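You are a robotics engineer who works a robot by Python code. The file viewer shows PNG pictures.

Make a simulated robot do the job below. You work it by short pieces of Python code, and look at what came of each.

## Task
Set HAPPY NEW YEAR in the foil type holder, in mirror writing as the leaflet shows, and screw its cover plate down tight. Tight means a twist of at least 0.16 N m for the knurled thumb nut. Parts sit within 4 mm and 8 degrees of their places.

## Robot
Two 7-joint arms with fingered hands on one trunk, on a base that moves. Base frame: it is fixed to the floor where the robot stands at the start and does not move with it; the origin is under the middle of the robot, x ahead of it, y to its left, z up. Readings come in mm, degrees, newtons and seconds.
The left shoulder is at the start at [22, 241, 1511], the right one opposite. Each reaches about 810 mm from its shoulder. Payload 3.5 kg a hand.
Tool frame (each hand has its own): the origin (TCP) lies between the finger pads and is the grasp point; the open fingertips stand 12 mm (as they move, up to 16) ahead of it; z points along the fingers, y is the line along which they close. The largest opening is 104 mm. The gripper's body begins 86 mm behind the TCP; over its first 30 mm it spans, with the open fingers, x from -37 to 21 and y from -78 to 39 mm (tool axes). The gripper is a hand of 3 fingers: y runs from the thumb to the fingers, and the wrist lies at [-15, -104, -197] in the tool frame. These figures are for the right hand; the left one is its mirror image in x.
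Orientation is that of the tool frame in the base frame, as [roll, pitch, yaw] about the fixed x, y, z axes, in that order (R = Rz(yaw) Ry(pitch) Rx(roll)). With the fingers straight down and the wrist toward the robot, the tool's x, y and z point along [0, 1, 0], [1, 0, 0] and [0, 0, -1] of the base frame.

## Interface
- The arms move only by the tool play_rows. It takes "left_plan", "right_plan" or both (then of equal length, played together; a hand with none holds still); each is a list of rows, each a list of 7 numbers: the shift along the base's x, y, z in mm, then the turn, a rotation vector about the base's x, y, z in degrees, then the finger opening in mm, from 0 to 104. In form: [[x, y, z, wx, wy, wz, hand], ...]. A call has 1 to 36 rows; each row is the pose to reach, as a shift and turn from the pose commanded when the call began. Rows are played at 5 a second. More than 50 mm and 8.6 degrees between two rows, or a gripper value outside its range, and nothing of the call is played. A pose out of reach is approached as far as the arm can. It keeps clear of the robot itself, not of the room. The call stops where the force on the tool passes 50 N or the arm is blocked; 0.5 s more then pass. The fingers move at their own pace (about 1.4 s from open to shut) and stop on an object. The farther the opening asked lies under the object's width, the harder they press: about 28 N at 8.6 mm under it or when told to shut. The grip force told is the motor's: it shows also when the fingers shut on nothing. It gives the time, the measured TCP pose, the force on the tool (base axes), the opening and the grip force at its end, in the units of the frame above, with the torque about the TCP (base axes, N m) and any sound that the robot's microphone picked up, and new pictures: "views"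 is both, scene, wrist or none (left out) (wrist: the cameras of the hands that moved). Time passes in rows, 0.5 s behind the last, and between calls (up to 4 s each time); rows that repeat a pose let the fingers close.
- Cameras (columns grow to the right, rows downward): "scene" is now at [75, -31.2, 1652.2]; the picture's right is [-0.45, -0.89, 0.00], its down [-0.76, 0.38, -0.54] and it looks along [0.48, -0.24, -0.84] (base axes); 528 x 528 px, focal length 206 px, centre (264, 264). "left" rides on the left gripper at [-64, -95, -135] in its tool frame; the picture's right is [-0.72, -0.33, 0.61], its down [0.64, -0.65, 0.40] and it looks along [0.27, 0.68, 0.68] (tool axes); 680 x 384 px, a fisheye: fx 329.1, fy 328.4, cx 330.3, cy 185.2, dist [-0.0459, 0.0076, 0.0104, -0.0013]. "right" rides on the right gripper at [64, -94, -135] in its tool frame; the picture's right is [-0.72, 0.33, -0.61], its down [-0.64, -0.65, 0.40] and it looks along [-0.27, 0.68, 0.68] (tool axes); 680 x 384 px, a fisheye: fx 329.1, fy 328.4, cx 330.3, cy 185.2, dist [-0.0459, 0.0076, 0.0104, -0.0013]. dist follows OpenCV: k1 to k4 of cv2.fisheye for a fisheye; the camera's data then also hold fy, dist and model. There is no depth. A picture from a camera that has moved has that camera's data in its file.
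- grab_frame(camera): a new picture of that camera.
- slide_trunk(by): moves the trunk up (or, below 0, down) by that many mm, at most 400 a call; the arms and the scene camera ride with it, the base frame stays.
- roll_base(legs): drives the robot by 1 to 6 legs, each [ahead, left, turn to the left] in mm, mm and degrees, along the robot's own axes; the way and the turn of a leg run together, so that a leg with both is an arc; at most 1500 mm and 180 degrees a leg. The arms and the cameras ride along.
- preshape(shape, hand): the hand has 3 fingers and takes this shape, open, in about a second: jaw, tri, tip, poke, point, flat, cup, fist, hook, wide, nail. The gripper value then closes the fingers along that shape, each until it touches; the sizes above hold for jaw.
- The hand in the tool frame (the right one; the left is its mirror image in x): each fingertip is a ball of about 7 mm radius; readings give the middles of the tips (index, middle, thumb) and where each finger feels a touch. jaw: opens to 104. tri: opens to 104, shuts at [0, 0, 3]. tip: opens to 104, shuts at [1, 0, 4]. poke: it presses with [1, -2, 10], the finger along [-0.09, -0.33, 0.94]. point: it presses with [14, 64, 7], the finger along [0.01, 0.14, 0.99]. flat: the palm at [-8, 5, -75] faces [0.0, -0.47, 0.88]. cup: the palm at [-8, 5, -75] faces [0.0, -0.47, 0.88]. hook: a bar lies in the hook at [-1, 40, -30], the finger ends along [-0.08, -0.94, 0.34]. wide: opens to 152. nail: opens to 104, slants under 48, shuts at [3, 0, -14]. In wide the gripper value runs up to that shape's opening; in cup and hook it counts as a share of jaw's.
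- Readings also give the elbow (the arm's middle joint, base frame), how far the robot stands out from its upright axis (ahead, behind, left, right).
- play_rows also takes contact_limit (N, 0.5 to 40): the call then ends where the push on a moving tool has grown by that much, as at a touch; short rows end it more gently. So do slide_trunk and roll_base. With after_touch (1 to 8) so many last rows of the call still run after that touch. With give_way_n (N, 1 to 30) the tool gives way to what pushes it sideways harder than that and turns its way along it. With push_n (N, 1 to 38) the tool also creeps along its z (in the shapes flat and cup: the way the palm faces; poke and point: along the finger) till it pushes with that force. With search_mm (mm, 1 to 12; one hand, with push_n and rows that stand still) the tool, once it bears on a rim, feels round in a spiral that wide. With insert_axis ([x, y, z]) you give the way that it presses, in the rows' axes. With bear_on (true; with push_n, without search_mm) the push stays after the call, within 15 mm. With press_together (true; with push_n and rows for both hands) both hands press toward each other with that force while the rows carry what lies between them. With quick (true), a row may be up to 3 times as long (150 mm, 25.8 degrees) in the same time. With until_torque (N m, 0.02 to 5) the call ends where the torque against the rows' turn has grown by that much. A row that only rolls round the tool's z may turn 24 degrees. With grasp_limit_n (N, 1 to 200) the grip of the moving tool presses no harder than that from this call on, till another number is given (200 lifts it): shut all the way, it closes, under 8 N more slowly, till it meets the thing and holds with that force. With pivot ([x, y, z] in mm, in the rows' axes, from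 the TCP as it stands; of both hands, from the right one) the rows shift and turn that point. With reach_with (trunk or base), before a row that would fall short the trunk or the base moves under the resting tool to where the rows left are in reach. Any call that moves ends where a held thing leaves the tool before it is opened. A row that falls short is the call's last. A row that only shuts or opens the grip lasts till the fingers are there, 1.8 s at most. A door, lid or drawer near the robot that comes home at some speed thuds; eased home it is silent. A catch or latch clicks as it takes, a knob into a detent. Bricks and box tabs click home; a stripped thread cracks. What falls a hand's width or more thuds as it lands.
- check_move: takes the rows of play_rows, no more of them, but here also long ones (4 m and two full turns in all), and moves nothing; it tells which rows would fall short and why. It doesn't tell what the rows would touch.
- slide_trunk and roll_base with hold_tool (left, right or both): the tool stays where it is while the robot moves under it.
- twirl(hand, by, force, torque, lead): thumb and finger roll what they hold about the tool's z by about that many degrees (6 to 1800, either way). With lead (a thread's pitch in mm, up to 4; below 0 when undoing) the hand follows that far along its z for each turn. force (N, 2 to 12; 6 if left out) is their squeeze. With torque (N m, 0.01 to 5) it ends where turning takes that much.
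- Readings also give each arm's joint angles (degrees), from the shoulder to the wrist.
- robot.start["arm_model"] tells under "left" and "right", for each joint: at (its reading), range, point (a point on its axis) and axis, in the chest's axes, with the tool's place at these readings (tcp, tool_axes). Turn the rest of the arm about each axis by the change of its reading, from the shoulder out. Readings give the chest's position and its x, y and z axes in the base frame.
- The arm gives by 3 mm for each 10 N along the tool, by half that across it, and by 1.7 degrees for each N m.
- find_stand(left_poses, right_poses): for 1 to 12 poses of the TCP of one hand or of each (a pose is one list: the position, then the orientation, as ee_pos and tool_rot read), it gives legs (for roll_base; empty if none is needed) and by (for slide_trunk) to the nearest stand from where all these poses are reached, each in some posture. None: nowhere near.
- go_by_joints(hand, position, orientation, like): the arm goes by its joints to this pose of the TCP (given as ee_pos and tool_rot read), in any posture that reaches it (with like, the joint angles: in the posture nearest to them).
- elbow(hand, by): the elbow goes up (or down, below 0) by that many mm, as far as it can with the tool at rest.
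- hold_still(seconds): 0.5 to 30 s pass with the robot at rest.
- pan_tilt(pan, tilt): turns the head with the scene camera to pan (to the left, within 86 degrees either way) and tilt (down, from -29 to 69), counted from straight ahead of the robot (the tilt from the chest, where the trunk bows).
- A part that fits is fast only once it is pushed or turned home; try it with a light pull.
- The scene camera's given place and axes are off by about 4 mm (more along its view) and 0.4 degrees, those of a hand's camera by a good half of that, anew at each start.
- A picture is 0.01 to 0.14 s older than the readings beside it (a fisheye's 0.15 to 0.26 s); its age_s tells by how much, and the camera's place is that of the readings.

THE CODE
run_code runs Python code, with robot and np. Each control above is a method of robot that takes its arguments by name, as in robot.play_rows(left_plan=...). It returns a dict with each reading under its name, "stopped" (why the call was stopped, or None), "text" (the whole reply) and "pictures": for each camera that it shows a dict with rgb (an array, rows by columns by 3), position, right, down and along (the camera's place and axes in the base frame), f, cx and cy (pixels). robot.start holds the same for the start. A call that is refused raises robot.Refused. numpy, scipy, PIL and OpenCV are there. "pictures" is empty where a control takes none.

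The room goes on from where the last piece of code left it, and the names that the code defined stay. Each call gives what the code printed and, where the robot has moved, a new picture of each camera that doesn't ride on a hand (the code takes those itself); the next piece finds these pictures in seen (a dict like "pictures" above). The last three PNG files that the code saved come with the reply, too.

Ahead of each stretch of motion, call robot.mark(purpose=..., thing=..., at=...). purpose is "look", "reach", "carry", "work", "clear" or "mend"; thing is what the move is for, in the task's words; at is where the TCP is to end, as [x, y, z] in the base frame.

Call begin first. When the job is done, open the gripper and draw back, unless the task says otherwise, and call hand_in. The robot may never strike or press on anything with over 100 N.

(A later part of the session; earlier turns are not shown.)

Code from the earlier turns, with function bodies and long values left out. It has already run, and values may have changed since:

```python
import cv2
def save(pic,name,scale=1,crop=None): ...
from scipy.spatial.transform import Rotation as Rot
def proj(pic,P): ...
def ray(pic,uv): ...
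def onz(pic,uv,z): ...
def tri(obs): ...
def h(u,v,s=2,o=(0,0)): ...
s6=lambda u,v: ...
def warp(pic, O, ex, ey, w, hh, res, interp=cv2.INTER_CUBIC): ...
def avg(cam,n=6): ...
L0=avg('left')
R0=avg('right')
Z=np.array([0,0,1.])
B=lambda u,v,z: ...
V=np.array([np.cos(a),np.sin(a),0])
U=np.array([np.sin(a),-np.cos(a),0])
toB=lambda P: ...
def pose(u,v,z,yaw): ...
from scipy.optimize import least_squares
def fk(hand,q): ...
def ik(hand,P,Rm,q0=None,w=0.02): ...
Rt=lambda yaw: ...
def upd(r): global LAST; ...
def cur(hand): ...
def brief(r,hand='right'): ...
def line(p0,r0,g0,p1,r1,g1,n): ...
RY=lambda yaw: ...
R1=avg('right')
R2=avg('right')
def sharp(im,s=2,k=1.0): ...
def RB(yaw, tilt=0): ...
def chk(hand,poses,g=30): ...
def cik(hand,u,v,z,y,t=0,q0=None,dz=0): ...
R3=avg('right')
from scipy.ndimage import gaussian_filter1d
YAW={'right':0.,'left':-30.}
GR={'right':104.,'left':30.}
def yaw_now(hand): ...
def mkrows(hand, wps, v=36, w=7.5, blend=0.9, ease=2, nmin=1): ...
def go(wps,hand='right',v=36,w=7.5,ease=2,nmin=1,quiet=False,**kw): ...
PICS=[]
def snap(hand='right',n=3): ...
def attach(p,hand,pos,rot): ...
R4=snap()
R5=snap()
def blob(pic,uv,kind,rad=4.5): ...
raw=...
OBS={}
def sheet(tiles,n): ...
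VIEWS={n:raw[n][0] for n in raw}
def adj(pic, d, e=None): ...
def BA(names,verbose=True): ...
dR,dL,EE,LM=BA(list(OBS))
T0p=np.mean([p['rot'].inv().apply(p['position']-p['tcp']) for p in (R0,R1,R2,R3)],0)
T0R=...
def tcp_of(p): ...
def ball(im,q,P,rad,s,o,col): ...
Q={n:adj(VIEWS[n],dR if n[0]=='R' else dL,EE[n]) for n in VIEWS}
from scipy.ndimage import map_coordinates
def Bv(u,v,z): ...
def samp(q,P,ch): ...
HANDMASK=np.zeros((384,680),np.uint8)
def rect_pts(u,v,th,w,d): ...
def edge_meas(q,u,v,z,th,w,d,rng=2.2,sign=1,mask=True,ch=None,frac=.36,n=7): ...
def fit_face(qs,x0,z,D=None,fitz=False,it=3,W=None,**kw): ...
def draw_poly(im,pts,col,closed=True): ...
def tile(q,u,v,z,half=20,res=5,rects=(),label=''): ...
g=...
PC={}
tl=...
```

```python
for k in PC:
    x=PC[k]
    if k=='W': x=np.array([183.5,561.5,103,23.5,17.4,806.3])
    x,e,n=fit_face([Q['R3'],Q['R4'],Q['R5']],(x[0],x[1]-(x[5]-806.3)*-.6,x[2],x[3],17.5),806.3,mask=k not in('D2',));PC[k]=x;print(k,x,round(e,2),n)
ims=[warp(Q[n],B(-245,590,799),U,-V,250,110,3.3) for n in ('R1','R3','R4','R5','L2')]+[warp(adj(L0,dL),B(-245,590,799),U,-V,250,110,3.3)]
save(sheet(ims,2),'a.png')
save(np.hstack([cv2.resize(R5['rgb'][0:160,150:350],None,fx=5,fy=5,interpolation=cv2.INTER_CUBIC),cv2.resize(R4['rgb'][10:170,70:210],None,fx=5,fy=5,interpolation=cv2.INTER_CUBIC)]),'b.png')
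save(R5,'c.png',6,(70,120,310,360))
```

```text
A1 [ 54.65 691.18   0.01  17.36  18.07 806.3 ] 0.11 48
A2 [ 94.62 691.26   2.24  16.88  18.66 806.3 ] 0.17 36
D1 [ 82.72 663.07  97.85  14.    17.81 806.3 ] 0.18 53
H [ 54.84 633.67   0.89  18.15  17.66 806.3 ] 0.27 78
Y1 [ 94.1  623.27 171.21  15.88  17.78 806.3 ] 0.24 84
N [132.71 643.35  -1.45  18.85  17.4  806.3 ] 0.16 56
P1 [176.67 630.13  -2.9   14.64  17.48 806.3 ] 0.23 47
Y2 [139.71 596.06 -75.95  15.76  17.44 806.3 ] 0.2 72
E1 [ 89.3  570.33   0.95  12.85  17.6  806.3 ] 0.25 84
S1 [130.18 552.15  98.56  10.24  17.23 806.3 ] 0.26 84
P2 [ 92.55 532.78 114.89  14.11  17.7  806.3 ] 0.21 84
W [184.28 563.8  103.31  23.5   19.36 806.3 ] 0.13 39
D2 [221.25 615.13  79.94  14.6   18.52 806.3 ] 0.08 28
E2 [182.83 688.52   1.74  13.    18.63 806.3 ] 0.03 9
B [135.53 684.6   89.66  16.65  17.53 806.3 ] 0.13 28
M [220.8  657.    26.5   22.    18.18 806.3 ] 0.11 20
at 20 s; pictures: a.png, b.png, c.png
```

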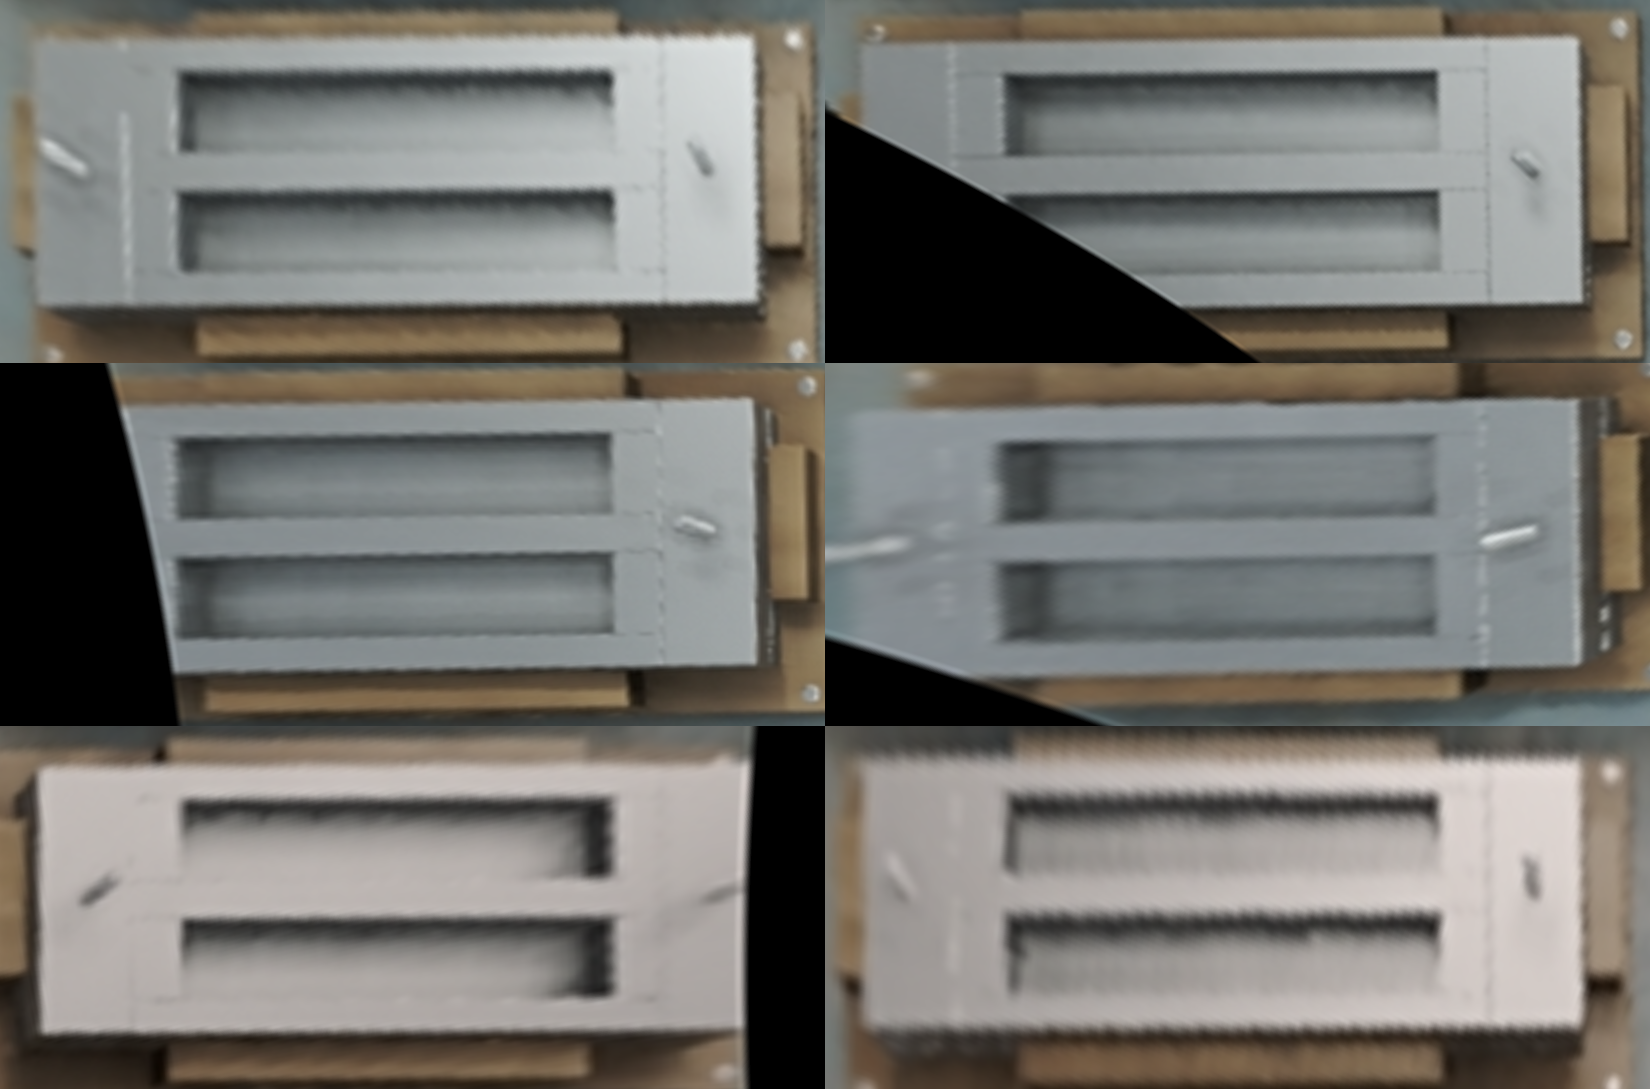

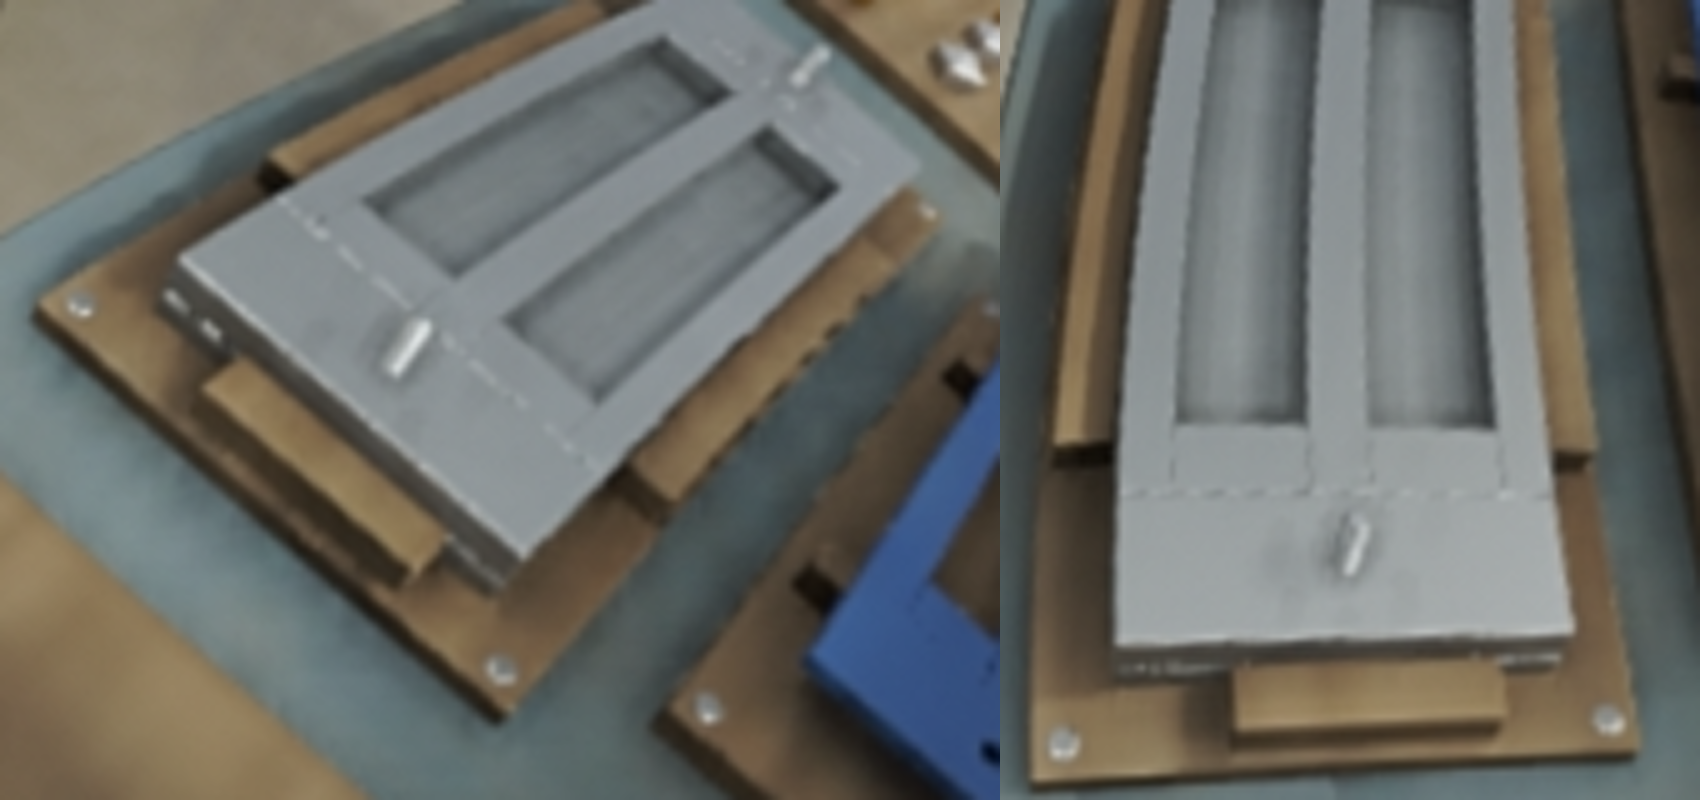

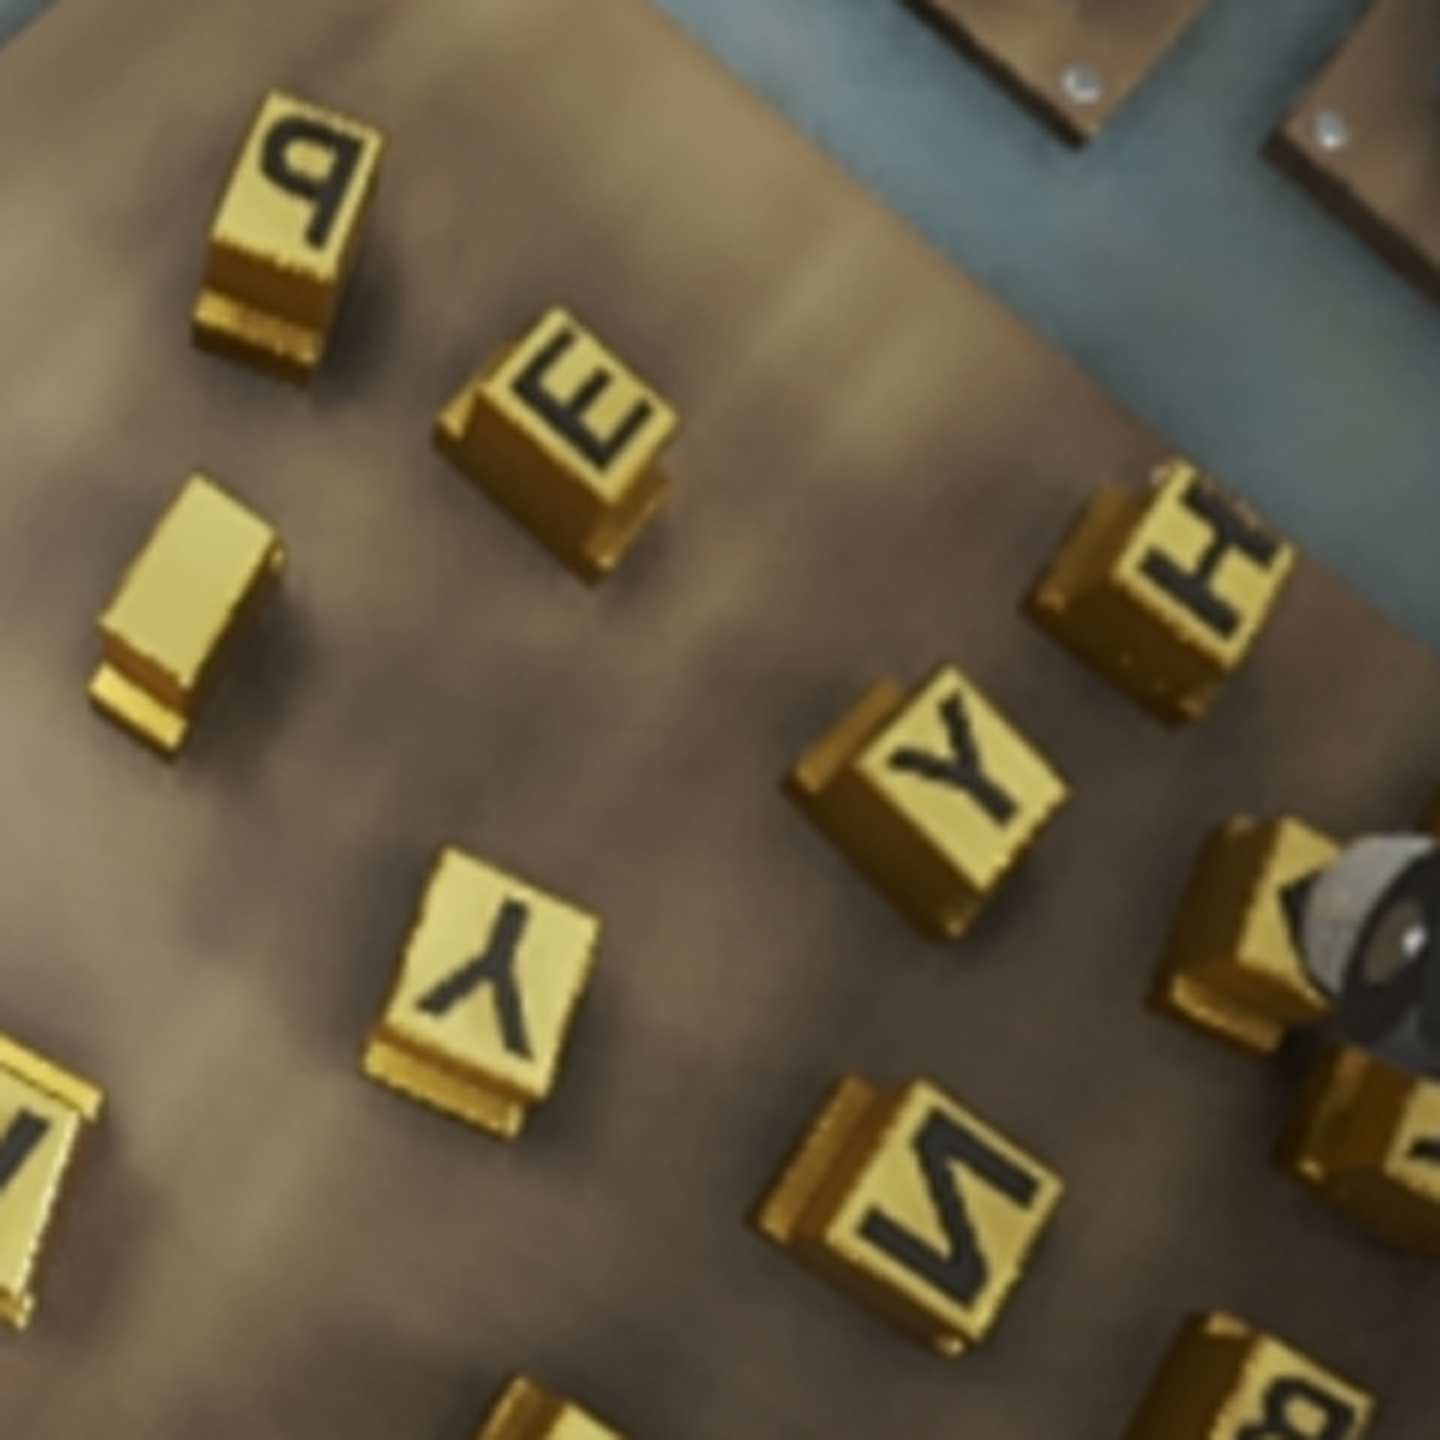

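```python
r=upd(robot.hold_still(seconds=0.5));brief(r);print(r['right_fingertips'],r['robot x, y, heading'])
p=snap();print(p['position'],R5['position'],p['rot'].inv().apply(p['position']-p['tcp']))
for nm,v0 in (('back',555.5),('front',520)):
    x,e,n=fit_face([Q[k] for k in('R1','R2','R3','R4','R5')],(-125,v0,0.3,131.5,24.6),799.3,fitz=True,sign=-1,n=15,frac=.42);print(nm,x,e,n)
def wire(q,u,v,z0,th,w,im,o,s,D=23,d=17,H=20,hf=4.5,col=(255,0,0)):
    c,ex,ey=rect_pts(u,v,th,w,d)
    prof=[(-D/2,0),(D/2,0),(D/2,hf),(d/2,hf),(d/2,H),(-d/2,H),(-d/2,hf),(-D/2,hf)]
    def px(sx,y,z): p=c+sx*w/2*ex+y*ey;return (proj(q,B(p[0],p[1],z0+z))-o+.5)*s-.5
    for sx in(-1,1): draw_poly(im,[px(sx,*a) for a in prof],col)
    for a in prof: draw_poly(im,[px(-1,*a),px(1,*a)],col,False)
def crop(q,P,half=30,s=7):
    c=proj(q,P).round().astype(int);o=c-half
    M=np.array([[s,0,-s*(o[0]-.5)-.5],[0,s,-s*(o[1]-.5)-.5]],float)
    return cv2.warpAffine(q['rgb'],M,(2*half*s,2*half*s),flags=cv2.INTER_CUBIC),o
tl=[]
for n in('R5','R4'):
  for k in('P2','E1','S1','N'):
    x=PC[k];im,o=crop(Q[n],B(x[0],x[1],797),28,7);wire(Q[n],x[0],x[1],786.3,x[2],x[3]-.4,im,o,7);tl.append(im)
save(sheet(tl,4),'a.png')
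```

```text
t 20.4 stop None | B [ 81.6  654.67 847.3 ] rot [179.8, -0.1, 156.5] F [0.2, -0.4, 0.2] T [0.02, 0.01, -0.01] w 29.4 g 0.1
[[-0.5, 21.3, 4.2], [-8.2, -3.9, -47.2], [0.5, -22.7, 2.7]] [175.8, 68.3, -24.0]
[ 471.6 -394.3  982.1] [ 471.9 -394.5  981.2] [  65.47  -93.76 -135.01]
back [-124.08  555.21    0.73  131.15   24.71  800.19] 0.1051628677150632 235
front [-123.97  519.08    0.68  131.91   24.8   800.22] 0.1150654034806819 207
at 20 s; pictures: scene, a.png
```

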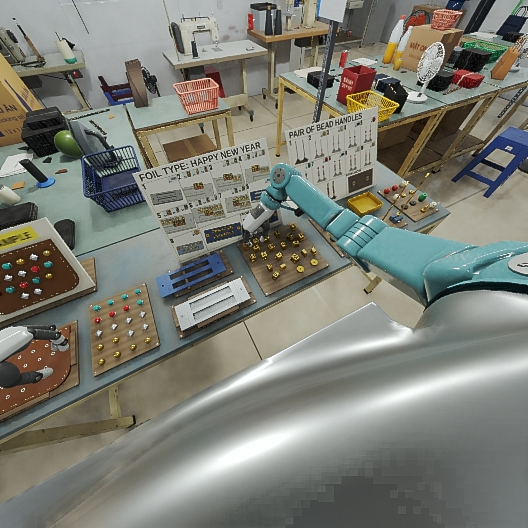

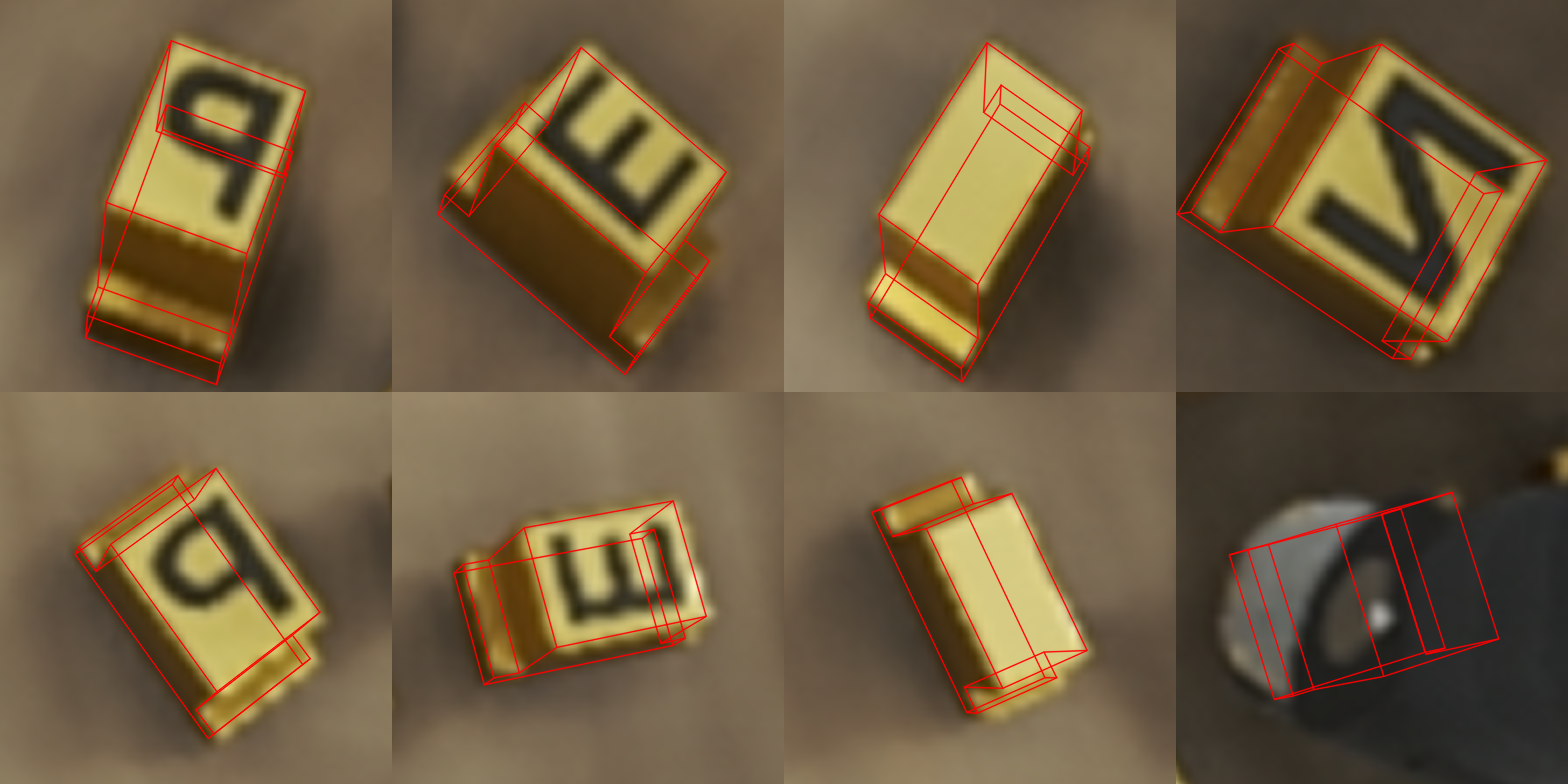

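```python
T0p=np.array([63.5,-93.5,-135.]);bofs=np.array([0.2,-1.8,0])
def read(hand='right'):
    p,r=cur(hand);return np.r_[toB(p)+bofs,yaw_now(hand)]
CMD={'right':np.array([81.7,652.9,847.3,89.85]),'left':read('left')}
def mkrows(hand,wps,v=36,w=7.5,ease=2,nmin=1,tilt=None):
    c=CMD[hand];K=[np.r_[c,GR[hand]]];T=[0.]
    for wp in wps:
        k=np.array(wp[:5],float);st=wp[5] if len(wp)>5 else v
        T.append(T[-1]+max(np.linalg.norm(k[:3]-K[-1][:3])/st,abs(k[3]-K[-1][3])/w,1e-3));K.append(k)
    K=np.array(K);n=max(nmin,int(np.ceil(T[-1]-1e-6)));T=np.array(T)*n/T[-1]
    pad=ease/2;tt=np.arange(-10,n+10,.05)
    X=np.stack([np.interp(tt,T,K[:,i]) for i in range(5)],1)
    if ease>0:
        m=int(ease/.05)|1;X=np.stack([np.convolve(np.pad(X[:,i],m//2,mode='edge'),np.ones(m)/m,'valid') for i in range(5)],1)
    N=int(np.ceil(n+ease));ts=np.linspace(-pad,n+pad,N+1)[1:]
    X=np.stack([np.interp(ts,tt,X[:,i]) for i in range(5)],1);X[-1]=K[-1];rows=[]
    for i,k in enumerate(X):
        Rk=Rot.from_euler('z',k[3]-c[3],degrees=True)
        if tilt is not None: Rk=Rot.from_rotvec(np.array(tilt)*(i+1)/N,degrees=True)*Rk
        rows.append([float(x) for x in [*B(*(k[:3]-c[:3])),*Rk.as_rotvec(degrees=True),np.clip(k[4],0,104)]])
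    return rows
def brief(r,hand='right'):
    print('t',r.get('time'),'stop',r['stopped'],'| cmd',CMD[hand],'read',read(hand),'rp',r[hand+'_tool_rot'][:2],'F',toB(np.array(r[hand+'_contact_force'])).round(1),'T',toB(np.array(r[hand+'_ft_torque'])),'w',r[hand+'_grip_width'],'g',r[hand+'_grasp_force'],*[l for l in r['text'].split('\n') if 'sound' in l or 'touch' in l or 'hear' in l])
def play(rows,end,hand='right',quiet=False,**kw):
    r=upd(robot.play_rows(**{hand+'_plan':rows},**kw))
    YAW[hand]=end[3];GR[hand]=end[4];CMD[hand]=np.array(end[:4],float)
    if r['stopped'] or 'push_n' in kw: CMD[hand]=read(hand)
    if not quiet: print(len(rows),'rows',end=' ');brief(r,hand)
    return r
def go(wps,hand='right',v=36,w=7.5,ease=2,nmin=1,quiet=False,tilt=None,extra=0,**kw):
    rows=mkrows(hand,wps,v,w,ease,nmin,tilt);rows+=[rows[-1]]*extra
    return play(rows,wps[-1],hand,quiet,**kw)
def grip(g,hand='right',**kw):
    return play([[0,0,0,0,0,0,float(g)]],list(CMD[hand])+[g],hand,**kw)
def cam(p): return adj(p,dR if p['hand']=='right' else dL)
x=PC['D1']
r=go([(x[0],x[1],826,x[2],30),(x[0],x[1],805.3,x[2],30,12)],v=20)
p=snap();q=cam(p);P,Rr=tcp_of(p);print(toB(P),r['right_fingertips'])
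im,o=crop(q,B(x[0],x[1],803),55,8);wire(q,x[0],x[1],786.5,x[2],x[3],im,o,8,D=24,hf=6,H=19.8)
for i in(0,2): ball(im,q,P+Rr.apply(p['tips'][i]),7,8,o,(0,255,0))
save(np.hstack([im,crop(q,B(x[0],x[1],803),55,8)[0]]),'a.png');save(p,'r.png',2)
```

```text
5 rows t 21.9 stop None | cmd [ 82.72 663.07 805.3   97.85] read [ 81.39 662.93 804.7   97.7 ] rp [179.8, 0.2] F [-0.7 -0.5 -0.4] T [-0.03  0.03  0.  ] w 29.4 g 0.1
[ 84.44 663.24 804.73] [[-0.5, 21.3, 4.2], [-8.2, -3.9, -47.2], [0.5, -22.7, 2.7]]
at 22 s; pictures: scene, a.png, r.png
```

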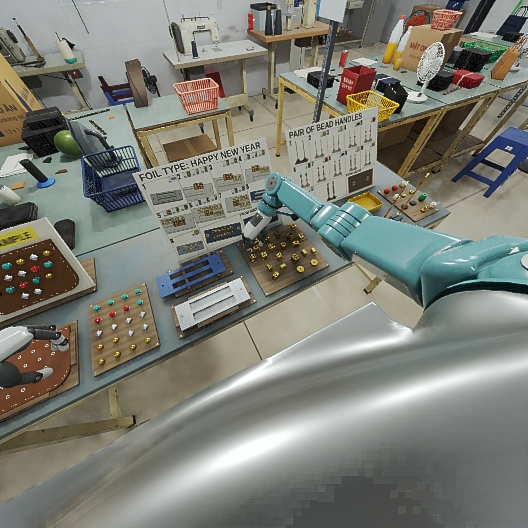

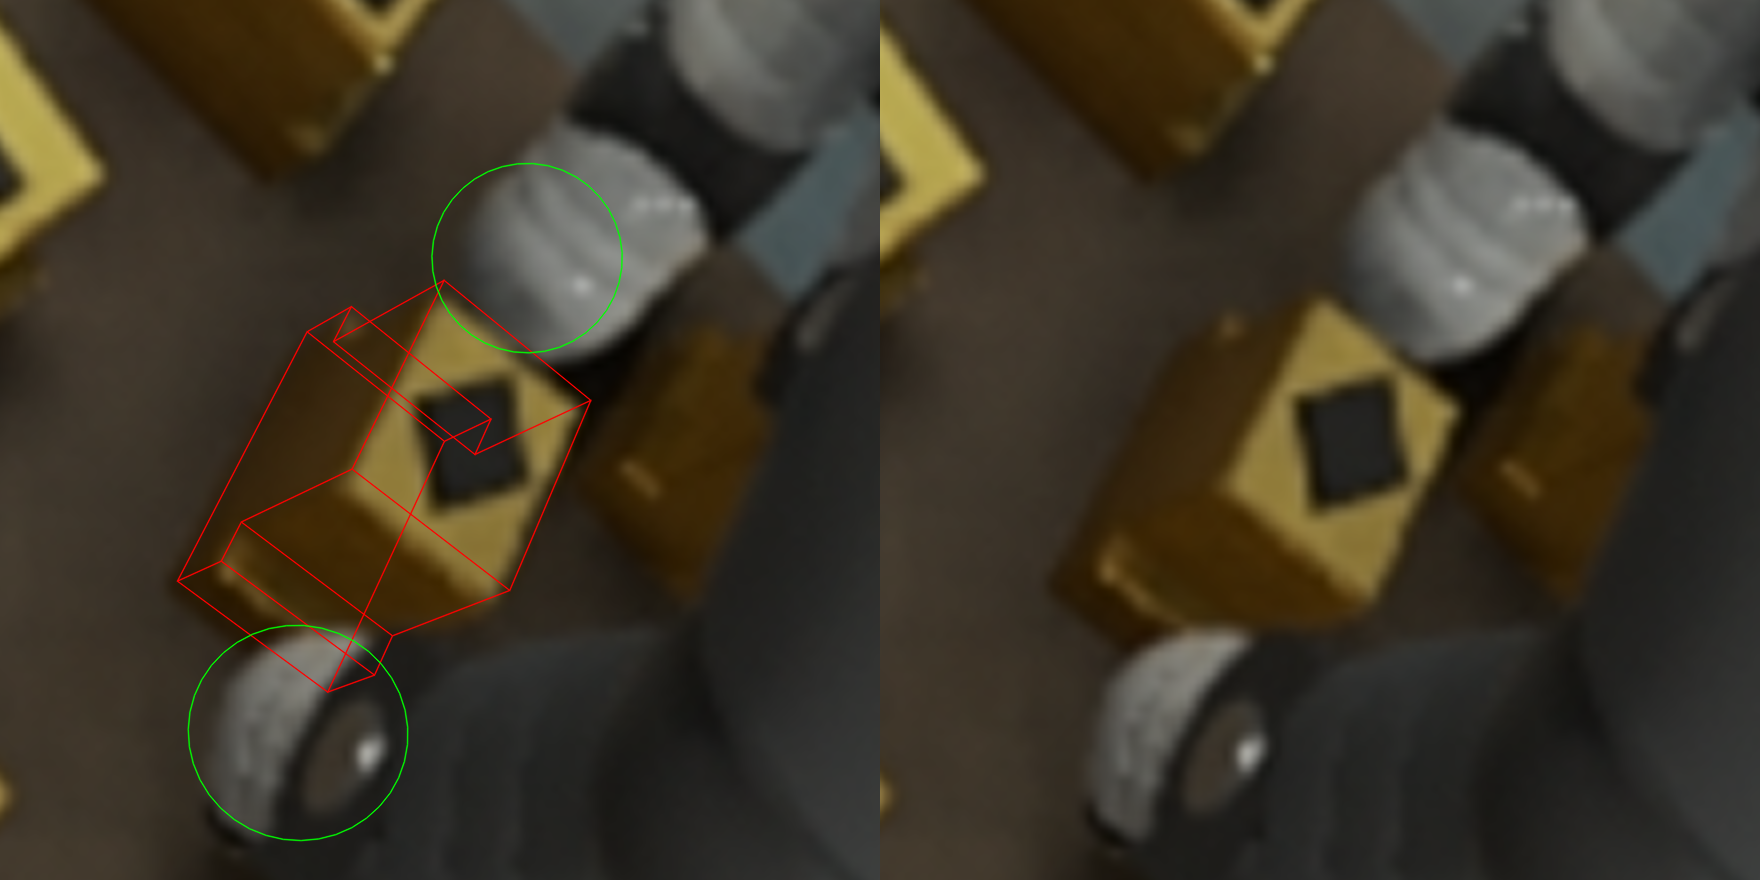

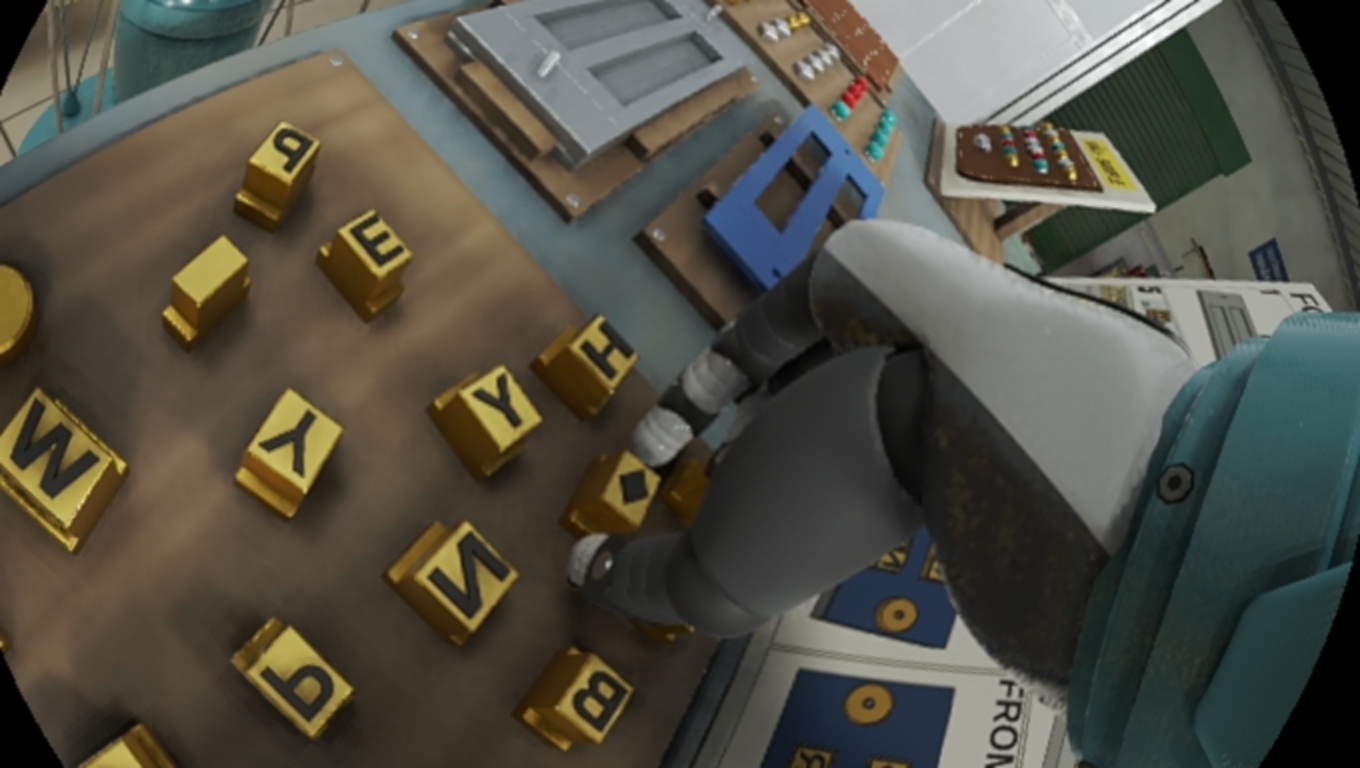

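```python
R6=p
r=grip(0,grasp_limit_n=14);print(r['text'])
p=snap();R7=p;q=cam(p);P,Rr=tcp_of(p);print(toB(P),Rr.as_euler('xyz',degrees=True))
im,o=crop(q,B(x[0],x[1],803),55,8);wire(q,x[0],x[1],786.5,x[2],x[3],im,o,8,D=24,hf=6,H=19.8)
for i in(0,2): ball(im,q,P+Rr.apply(p['tips'][i]),7,8,o,(0,255,0))
save(np.hstack([im,crop(q,B(x[0],x[1],803),55,8)[0]]),'a.png')
```

```text
1 rows t 23.4 stop None | cmd [ 82.72 663.07 805.3   97.85] read [ 81.27 663.2  805.1   97.7 ] rp [179.8, 0.2] F [-0.  -1.  -0.1] T [-0.    0.01 -0.04] w 12.3 g 14.6 right_touch: [[2.6, 8.0, 6.2], -, [1.2, -10.1, 2.8]]
time: 23.4
left_ee_pos: [618.2, 198.7, 961.8]
left_tool_rot: [179.9, 0.0, 36.1]
left_contact_force: [-0.2, 0.1, 0.1]
left_mean force: [-0.06, 0.06, 0.13]
left_ft_torque: [0.02, 0.03, -0.02]
left_grip_width: 29.3
left_grasp_force: 0.0
left_shape: jaw
left_fingertips: [[-6.2, 21.2, 4.5], [10.6, 22.0, 4.2], [0.0, -23.2, 3.8]]
left_joint angles: [39.7, 93.0, -58.5, 137.5, 55.8, -37.7, 28.5]
left_elbow: [459.3, 534.3, 1253.9]
right_ee_pos: [578.7, -337.5, 805.1]
right_tool_rot: [179.8, 0.2, 164.4]
right_contact_force: [-0.9, 0.4, -0.1]
right_mean force: [0.18, 0.07, 0.24]
right_ft_torque: [0.01, 0.0, -0.04]
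right_grip_width: 12.3
right_grasp_force: 14.6
right_shape: tip
right_fingertips: [[3.0, 11.3, 4.3], [-9.4, -3.7, -52.6], [0.4, -14.8, 3.2]]
right_touch: [[2.6, 8.0, 6.2], -, [1.2, -10.1, 2.8]]
right_joint angles: [53.4, 16.1, -29.1, 37.5, 69.4, -84.9, -99.5]
right_elbow: [315.6, -335.7, 1072.1]
right joints allow a turn about the tool's z of: [210.0, 0.0]
trunk travel left (down, up): [-347.0, 407.0]
robot x, y, heading: [175.8, 68.3, -24.0]
stands out: [599.0, 240.0, 609.0, 378.0]
chest position: [207.5, 51.6, 1253.4]
chest axes: [[0.9106, -0.4028, -0.0929], [0.4045, 0.9145, 0.0], [0.0849, -0.0376, 0.9957]]
head pan, tilt: [-26.5, 57.6]
[ 84.28 663.51 805.06] [179.8    0.22 164.37]
at 23 s; pictures: scene, a.png
```

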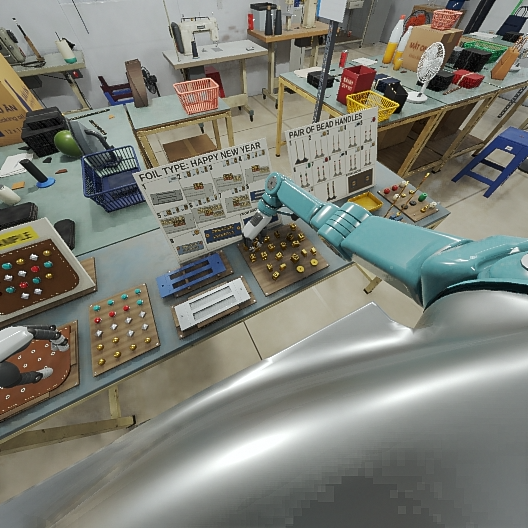

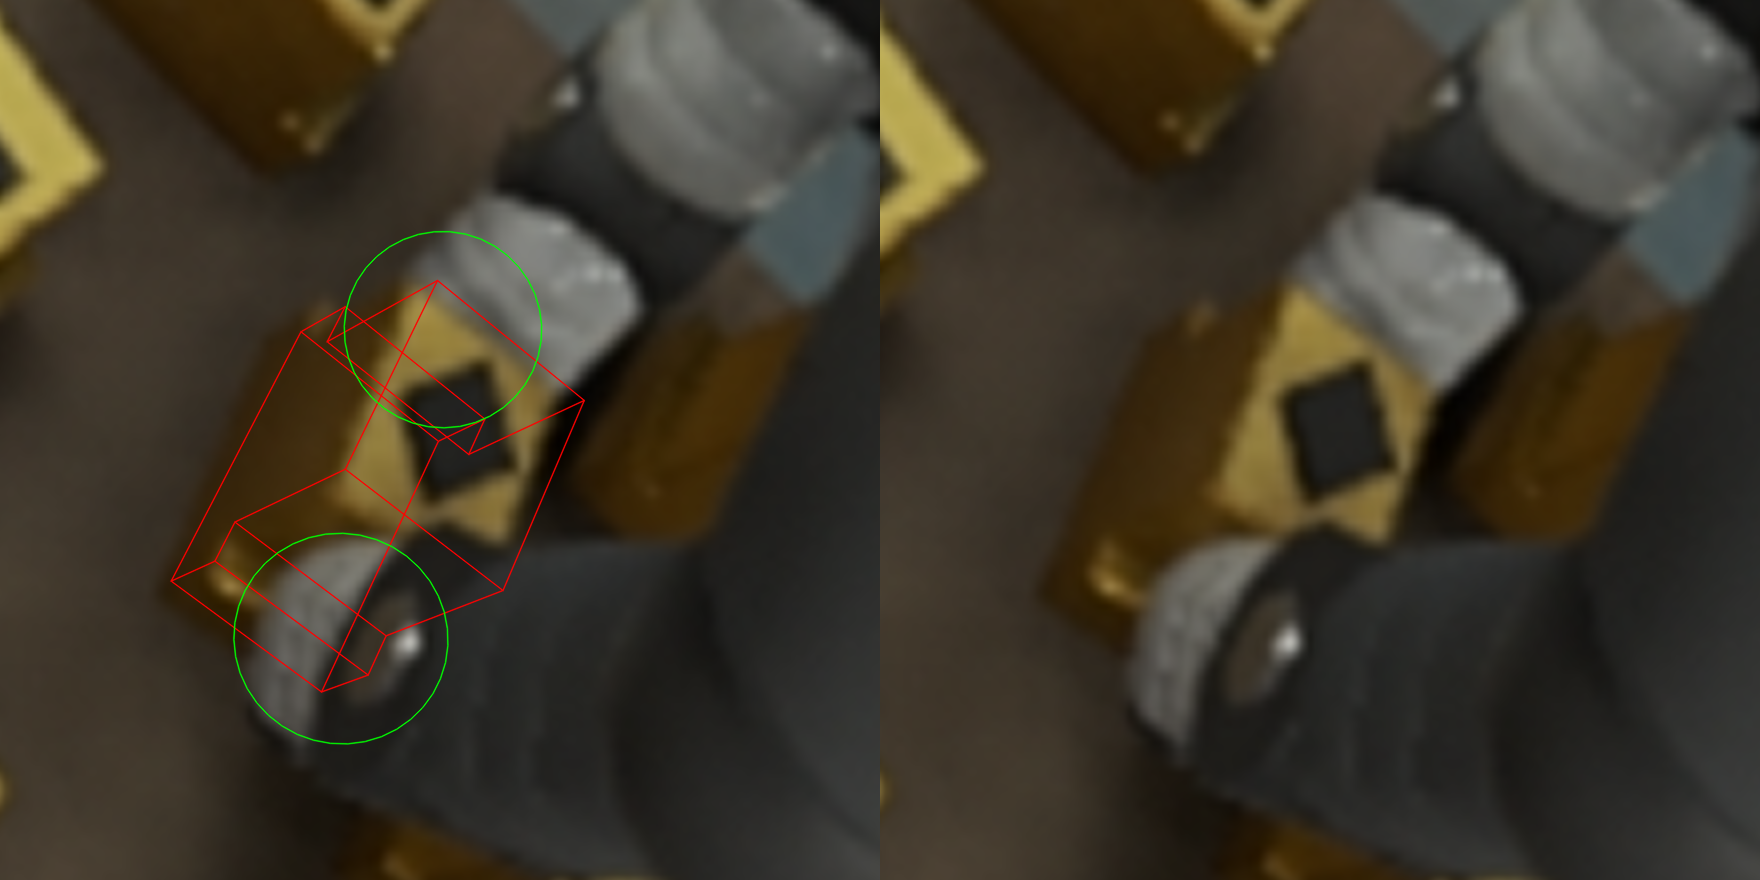

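```python
BM=np.array([U,V,Z])  # bench -> base:  P@BM
def toBq(q):
    # camera in bench axes
    o=dict(q);o['position']=BM@q['position']
    for k in('right','down','along'): o[k]=BM@q[k]
    return o
def bcam(p): return toBq(cam(p))
def prep(q):
    if 'f32' not in q: q['f32']=q['rgb'].astype(np.float32)
    return q['f32']
def isamp(q,uv):
    f=prep(q);sh=uv.shape[:-1];m=uv.reshape(1,-1,2).astype(np.float32)
    out=np.concatenate([cv2.remap(f,m[:,i:i+30000,0],m[:,i:i+30000,1],cv2.INTER_CUBIC,borderMode=cv2.BORDER_REPLICATE)[0] for i in range(0,m.shape[1],30000)])
    return out.reshape(*sh,3)
def search(q,P,Tn,Nout,rng,pol,mask=None,thr=2.5):
    # P points, Tn tangents, Nout outward direction (3D); pol: colour weights (inside minus outside) or None
    uv=proj(q,P);t=proj(q,P+Tn*.5)-uv;t/=np.linalg.norm(t,axis=1)[:,None]+1e-9;n=np.c_[-t[:,1],t[:,0]]
    s=np.sign(((proj(q,P+Nout*.5)-uv)*n).sum(1));n*=s[:,None]
    ts=np.arange(-rng-.6,rng+.61,.2);G=uv[:,None,None,:]+n[:,None,None,:]*ts[None,:,None,None]+t[:,None,None,:]*np.linspace(-1.5,1.5,4)[None,None,:,None]
    I=isamp(q,G).mean(2);g=-np.gradient(gaussian_filter1d(I,2,axis=1),.2,axis=1)
    nrm=np.linalg.norm(pol,axis=1);g=np.where((nrm>0)[:,None],(g*pol[:,None,:]).sum(2)/(nrm[:,None]+1e-9),np.linalg.norm(g,axis=2))
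    i=g.argmax(1);pk=g.max(1);k=np.clip(g-.6*pk[:,None],0,None)*(abs(ts[None]-ts[i][:,None])<1.3);d=(k*ts).sum(1)/(k.sum(1)+1e-9)
    ok=(i>1)&(i<len(ts)-2)&(pk>thr)&(uv[:,0]>4)&(uv[:,0]<675)&(uv[:,1]>4)&(uv[:,1]<379)&(np.hypot(uv[:,0]-330,uv[:,1]-185)<345)
    if mask is not None: ii=np.clip(uv.round().astype(int),0,[679,383]);ok&=mask[ii[:,1],ii[:,0]]==0
    return uv+n*d[:,None],n,ok,pk
def seg(a,b,nout,pol,step=1.6,m=1.2):
    a=np.array(a,float);b=np.array(b,float);L=np.linalg.norm(b-a);n=max(1,int((L-2*m)/step)+1);s=np.linspace(m,L-m,n)/L if n>1 else np.array([.5])
    return np.c_[a+(b-a)*s[:,None],np.tile((b-a)/L,(n,1)),np.tile(nout,(n,1)),np.tile(pol,(n,1))]
def rect_edges(w,d,z,pol,step=1.6,m=1.5,sides='LRFB'):
    E={'L':seg((-w/2,-d/2,z),(-w/2,d/2,z),(-1,0,0),pol,step,m),'R':seg((w/2,-d/2,z),(w/2,d/2,z),(1,0,0),pol,step,m),'F':seg((-w/2,-d/2,z),(w/2,-d/2,z),(0,-1,0),pol,step,m),'B':seg((-w/2,d/2,z),(w/2,d/2,z),(0,1,0),pol,step,m)}
    return np.vstack([E[s] for s in sides])
def xf(E,x):
    # x=(u,v,z,yaw,rot about own x,rot about own y)
    Rm=Rot.from_euler('ZXY',[x[3],x[4],x[5]],degrees=True).as_matrix();o=E.copy()
    o[:,:3]=E[:,:3]@Rm.T+x[:3];o[:,3:6]=E[:,3:6]@Rm.T;o[:,6:9]=E[:,6:9]@Rm.T;return o
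YEL=(1,1,0.2);DARK=(-1,-1,-1);ANY=(0,0,0)
ZF=806.3;DF=17.4
HOLD=np.array([-124.03,537.15,800.2,0.7,0,0]);CL,CW,CP=131.5,24.75,36.1
def holder_edges(step=4):
    E=[]
    for sy in(1,-1): e=rect_edges(CL,CW,0,DARK,step,3);e[:,1]+=sy*CP/2;E.append(e)
    return np.vstack(E)
ONTRAY=set(PC)-{'M','B'}
def world_edges(excl=()):
    E=[xf(rect_edges(PC[k][3],DF,0,YEL,3,2.5),np.array([PC[k][0],PC[k][1],ZF,PC[k][2],0,0])) for k in ONTRAY if k not in excl]
    return np.vstack(E)
SCREWS={k:toB(LM[k]) for k in('cBR','cFR','hBR','hFR','tBL','tFL')}
def move_cam(q,e):
    o=dict(q);Rm=Rot.from_rotvec(np.radians(e[3:6])).as_matrix();o['position']=q['position']+e[:3]
    for k in('right','down','along'): o[k]=Rm@q[k]
    return o
def localise(q,E,mask=HANDMASK,screws=True,sig=(1,1,.7,.12,.12,.15),verbose=True,r0=4):
    prep(q);e=np.zeros(6);sig=np.array(sig)
    for rng in(r0,2,1.5):
        qq=move_cam(q,e);uv,n,ok,pk=search(qq,E[:,:3],E[:,3:6],E[:,6:9],rng,E[:,9:12],mask)
        SP=[];SU=[]
        if screws:
            for k,P in SCREWS.items():
                c=proj(qq,P);rad=np.clip(1500/np.linalg.norm(P-qq['position']),3.5,9)
                if 10<c[0]<670 and 10<c[1]<374 and not mask[int(c[1]),int(c[0])] and (P-qq['position'])@qq['along']>0:
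                    b=blob(q,c,'w',rad)
                    if np.linalg.norm(b-c)<rng: SP.append(P);SU.append(b)
        def f(e):
            c=move_cam(q,e);r=[((proj(c,E[ok,:3])-uv[ok])*n[ok]).sum(1)/.6,e/sig]
            if SP: r.append((proj(c,np.array(SP))-np.array(SU)).ravel()/.25)
            return np.concatenate(r)
        s=least_squares(f,e,loss='soft_l1',f_scale=1);e=s.x
    if verbose: print('loc e',e,'n',ok.sum(),len(SP),'med px %.2f'%(np.median(abs(s.fun[:ok.sum()]))*.6),'sd',np.sqrt(np.diag(np.linalg.inv(s.jac.T@s.jac))))
    return move_cam(q,e)
CT_R=T0R*Rot.from_rotvec(np.radians(dR[3:6]));CT_p=T0p+T0R.apply(dR[:3]);print(CT_p)
def tcpB(q):
    Rr=Rot.from_matrix(np.array([q['right'],q['down'],q['along']]).T)*CT_R.inv();P=q['position']-Rr.apply(CT_p);y=Rr.apply([0,1,0]);z=Rr.apply([0,0,1])
    return np.r_[P,np.degrees(np.arctan2(-y[0],y[1])),np.degrees(z[1]),-np.degrees(z[0])],Rr
for p in [R3,R4,R5]+PICS[2:]:
    q=localise(bcam(p),np.vstack([world_edges(('D1','W','D2','E2')),xf(holder_edges(),HOLD)]));p['q']=q
    print('   true',tcpB(q)[0],'given',tcpB(bcam(p))[0],'read',toB(p['tcp']),p['rot'].as_euler('xyz',degrees=True)[2]-66.7)
```

```text
[  61.62  -96.29 -136.71]
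loc e [-0.06  1.57  0.12 -0.12 -0.06  0.17] n 311 6 med px 0.12 sd [0.45 0.45 0.35 0.09 0.07 0.03]
   true [132.81 534.37 958.83  -0.32  -0.01  -0.12] given [133.01 532.88 958.83  -0.49   0.1   -0.06] read [132.97 534.38 959.1 ] -0.5
loc e [-0.34 -0.32  0.23 -0.01 -0.1  -0.19] n 253 6 med px 0.11 sd [0.33 0.3  0.3  0.07 0.08 0.03]
   true [104.89 603.73 890.74  41.98  -0.01  -0.26] given [104.63 604.02 890.57  42.16   0.01  -0.16] read [105.04 605.31 892.9 ] 42.099999999999994
loc e [ 0.07  0.06  0.19  0.    0.07 -0.22] n 287 4 med px 0.18 sd [0.15 0.25 0.21 0.07 0.05 0.02]
   true [ 81.68 653.46 846.98  89.65  -0.06   0.4 ] given [ 81.53 653.02 846.67  89.88  -0.06   0.33] read [ 81.42 654.59 847.  ] 89.89999999999999
loc e [-0.27  1.32 -0.86  0.03  0.02  0.3 ] n 286 4 med px 0.16 sd [0.15 0.26 0.21 0.07 0.05 0.02]
   true [ 81.12 653.54 846.57  90.08  -0.11   0.27] given [ 81.74 652.65 847.38  89.78  -0.13   0.26] read [ 81.6  654.67 847.3 ] 89.80000000000003
loc e [-1.43  1.09 -0.99 -0.01  0.25  0.35] n 257 4 med px 0.26 sd [0.12 0.21 0.19 0.08 0.05 0.02]
   true [ 82.11 663.66 804.19  98.07   0.16   0.47] given [ 84.44 663.24 804.73  97.72   0.17   0.21] read [ 81.19 664.73 804.7 ] 97.7
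loc e [-1.29  1.05 -1.6   0.03  0.23  0.33] n 254 4 med px 0.27 sd [0.12 0.21 0.19 0.08 0.05 0.02]
   true [ 82.16 664.04 803.92  98.     0.22   0.46] given [ 84.28 663.51 805.06  97.67   0.19   0.22] read [ 81.07 665.   805.1 ] 97.7
at 23 s; pictures: none, as the robot has not moved
```

```python
DB,DFT,HF,HH=17.2,24.0,6.0,19.8
THUMB=np.zeros((384,680),np.uint8)
cv2.fillPoly(THUMB,[np.array([(680,150),(400,150),(345,225),(334,240),(331,256),(318,252.5),(311,256),(301,257),(292,265),(289,278),(290,330),(680,384)]).astype(np.int32)],1)
def piece_edges(w,side=True):
    # origin: middle of the face; the hand camera sees the -x side and the -y end
    a=w/2;d=DB/2;D=DFT/2;E=[rect_edges(w,DB,0,YEL,1.2,1.2)]
    if side:
        S=(0,0,0)
        E+=[seg((-a,-D,-HH),(-a,D,-HH),(0,0,-1),S,1.5),seg((-a,D,-HH),(-a,D,HF-HH),(0,1,0),S,1),seg((-a,d,HF-HH+3),(-a,d,0),(0,1,0),S,1.2),seg((-a,-D,-HH),(a,-D,-HH),(0,0,-1),S,1)]
    return np.vstack(E)
def fit_obj(q,E,x0,sig,mask=None,rngs=(4,2,1.5,1.5),verbose=True,sp=.5,prior=None):
    x=np.array(x0,float);sig=np.array(sig,float);prep(q);xp=np.array(x0 if prior is None else prior,float)
    for rng in rngs:
        W=xf(E,x);uv,n,ok,pk=search(q,W[:,:3],W[:,3:6],W[:,6:9],rng,W[:,9:12],mask);wt=np.clip(pk[ok]/12,.3,1)
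        f=lambda y:np.r_[((proj(q,xf(E[ok],y)[:,:3])-uv[ok])*n[ok]).sum(1)/sp*wt,(y-xp)/sig]
        s=least_squares(f,x,loss='soft_l1',f_scale=1);x=s.x
    if verbose: print('fit',x,'n',ok.sum(),'/',len(ok),'med px %.2f'%(np.median(abs(s.fun[:ok.sum()]/wt))*sp),'sd',np.sqrt(np.diag(np.linalg.inv(s.jac.T@s.jac))))
    return x,uv[ok]
def wire6(q,x,w,im,o,s,col=(255,0,0),hidden=False):
    prof=np.array([(-DFT/2,-HH),(DFT/2,-HH),(DFT/2,HF-HH),(DB/2,HF-HH),(DB/2,0),(-DB/2,0),(-DB/2,HF-HH),(-DFT/2,HF-HH)])
    Rm=Rot.from_euler('ZXY',x[3:6],degrees=True);px=lambda sx:(proj(q,Rm.apply(np.c_[np.full(8,sx*w/2),prof])+x[:3])-o+.5)*s-.5
    a,b=px(-1),px(1);draw_poly(im,a,col);draw_poly(im,b[[4,5,6,7,0]],col,False)
    for i in(0,4,5,7): draw_poly(im,[a[i],b[i]],col,False)
def dots(im,uv,o,s,col=(0,255,255)):
    for a in (uv-o+.5)*s-.5: cv2.circle(im,(int(a[0]*16),int(a[1]*16)),20,col,-1,cv2.LINE_AA,4)
def in_tool(q,x):
    t,Rr=tcpB(q);return Rr.inv().apply(x[:3]-t[:3]),Rr.inv()*Rot.from_euler('ZXY',x[3:6],degrees=True)
def from_tool(q,g):
    t,Rr=tcpB(q);return np.r_[t[:3]+Rr.apply(g[0]),(Rr*g[1]).as_euler('ZXY',degrees=True)]
q=R6['q'];x0,uv=fit_obj(q,piece_edges(14,False),[82.7,663,ZF,97.8,0,0],[3,3,.01,8,.01,.01],None);print(in_tool(q,x0)[0])
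q=R7['q'];x1,uv=fit_obj(q,piece_edges(14),[83,662,ZF,92,0,0],[3,3,.01,8,1,1],THUMB);G=in_tool(q,x1);print(G[0])
im,o=crop(q,x1[:3]-[0,0,5],40,10);wire6(q,x1,14,im,o,10);dots(im,uv,o,10);save(im,'a.png')
```

```text
fit [ 82.36 663.27 806.3   97.32   0.     0.  ] n 46 / 46 med px 0.61 sd [0.08 0.13 0.01 0.99 0.01 0.01]
[ 0.41 -0.18 -2.11]
fit [ 83.07 662.51 806.3  102.62  -0.39   1.63] n 72 / 85 med px 0.31 sd [0.12 0.08 0.01 0.57 0.63 0.36]
[ 1.63 -0.67 -2.4 ]
at 23 s; pictures: a.png
```

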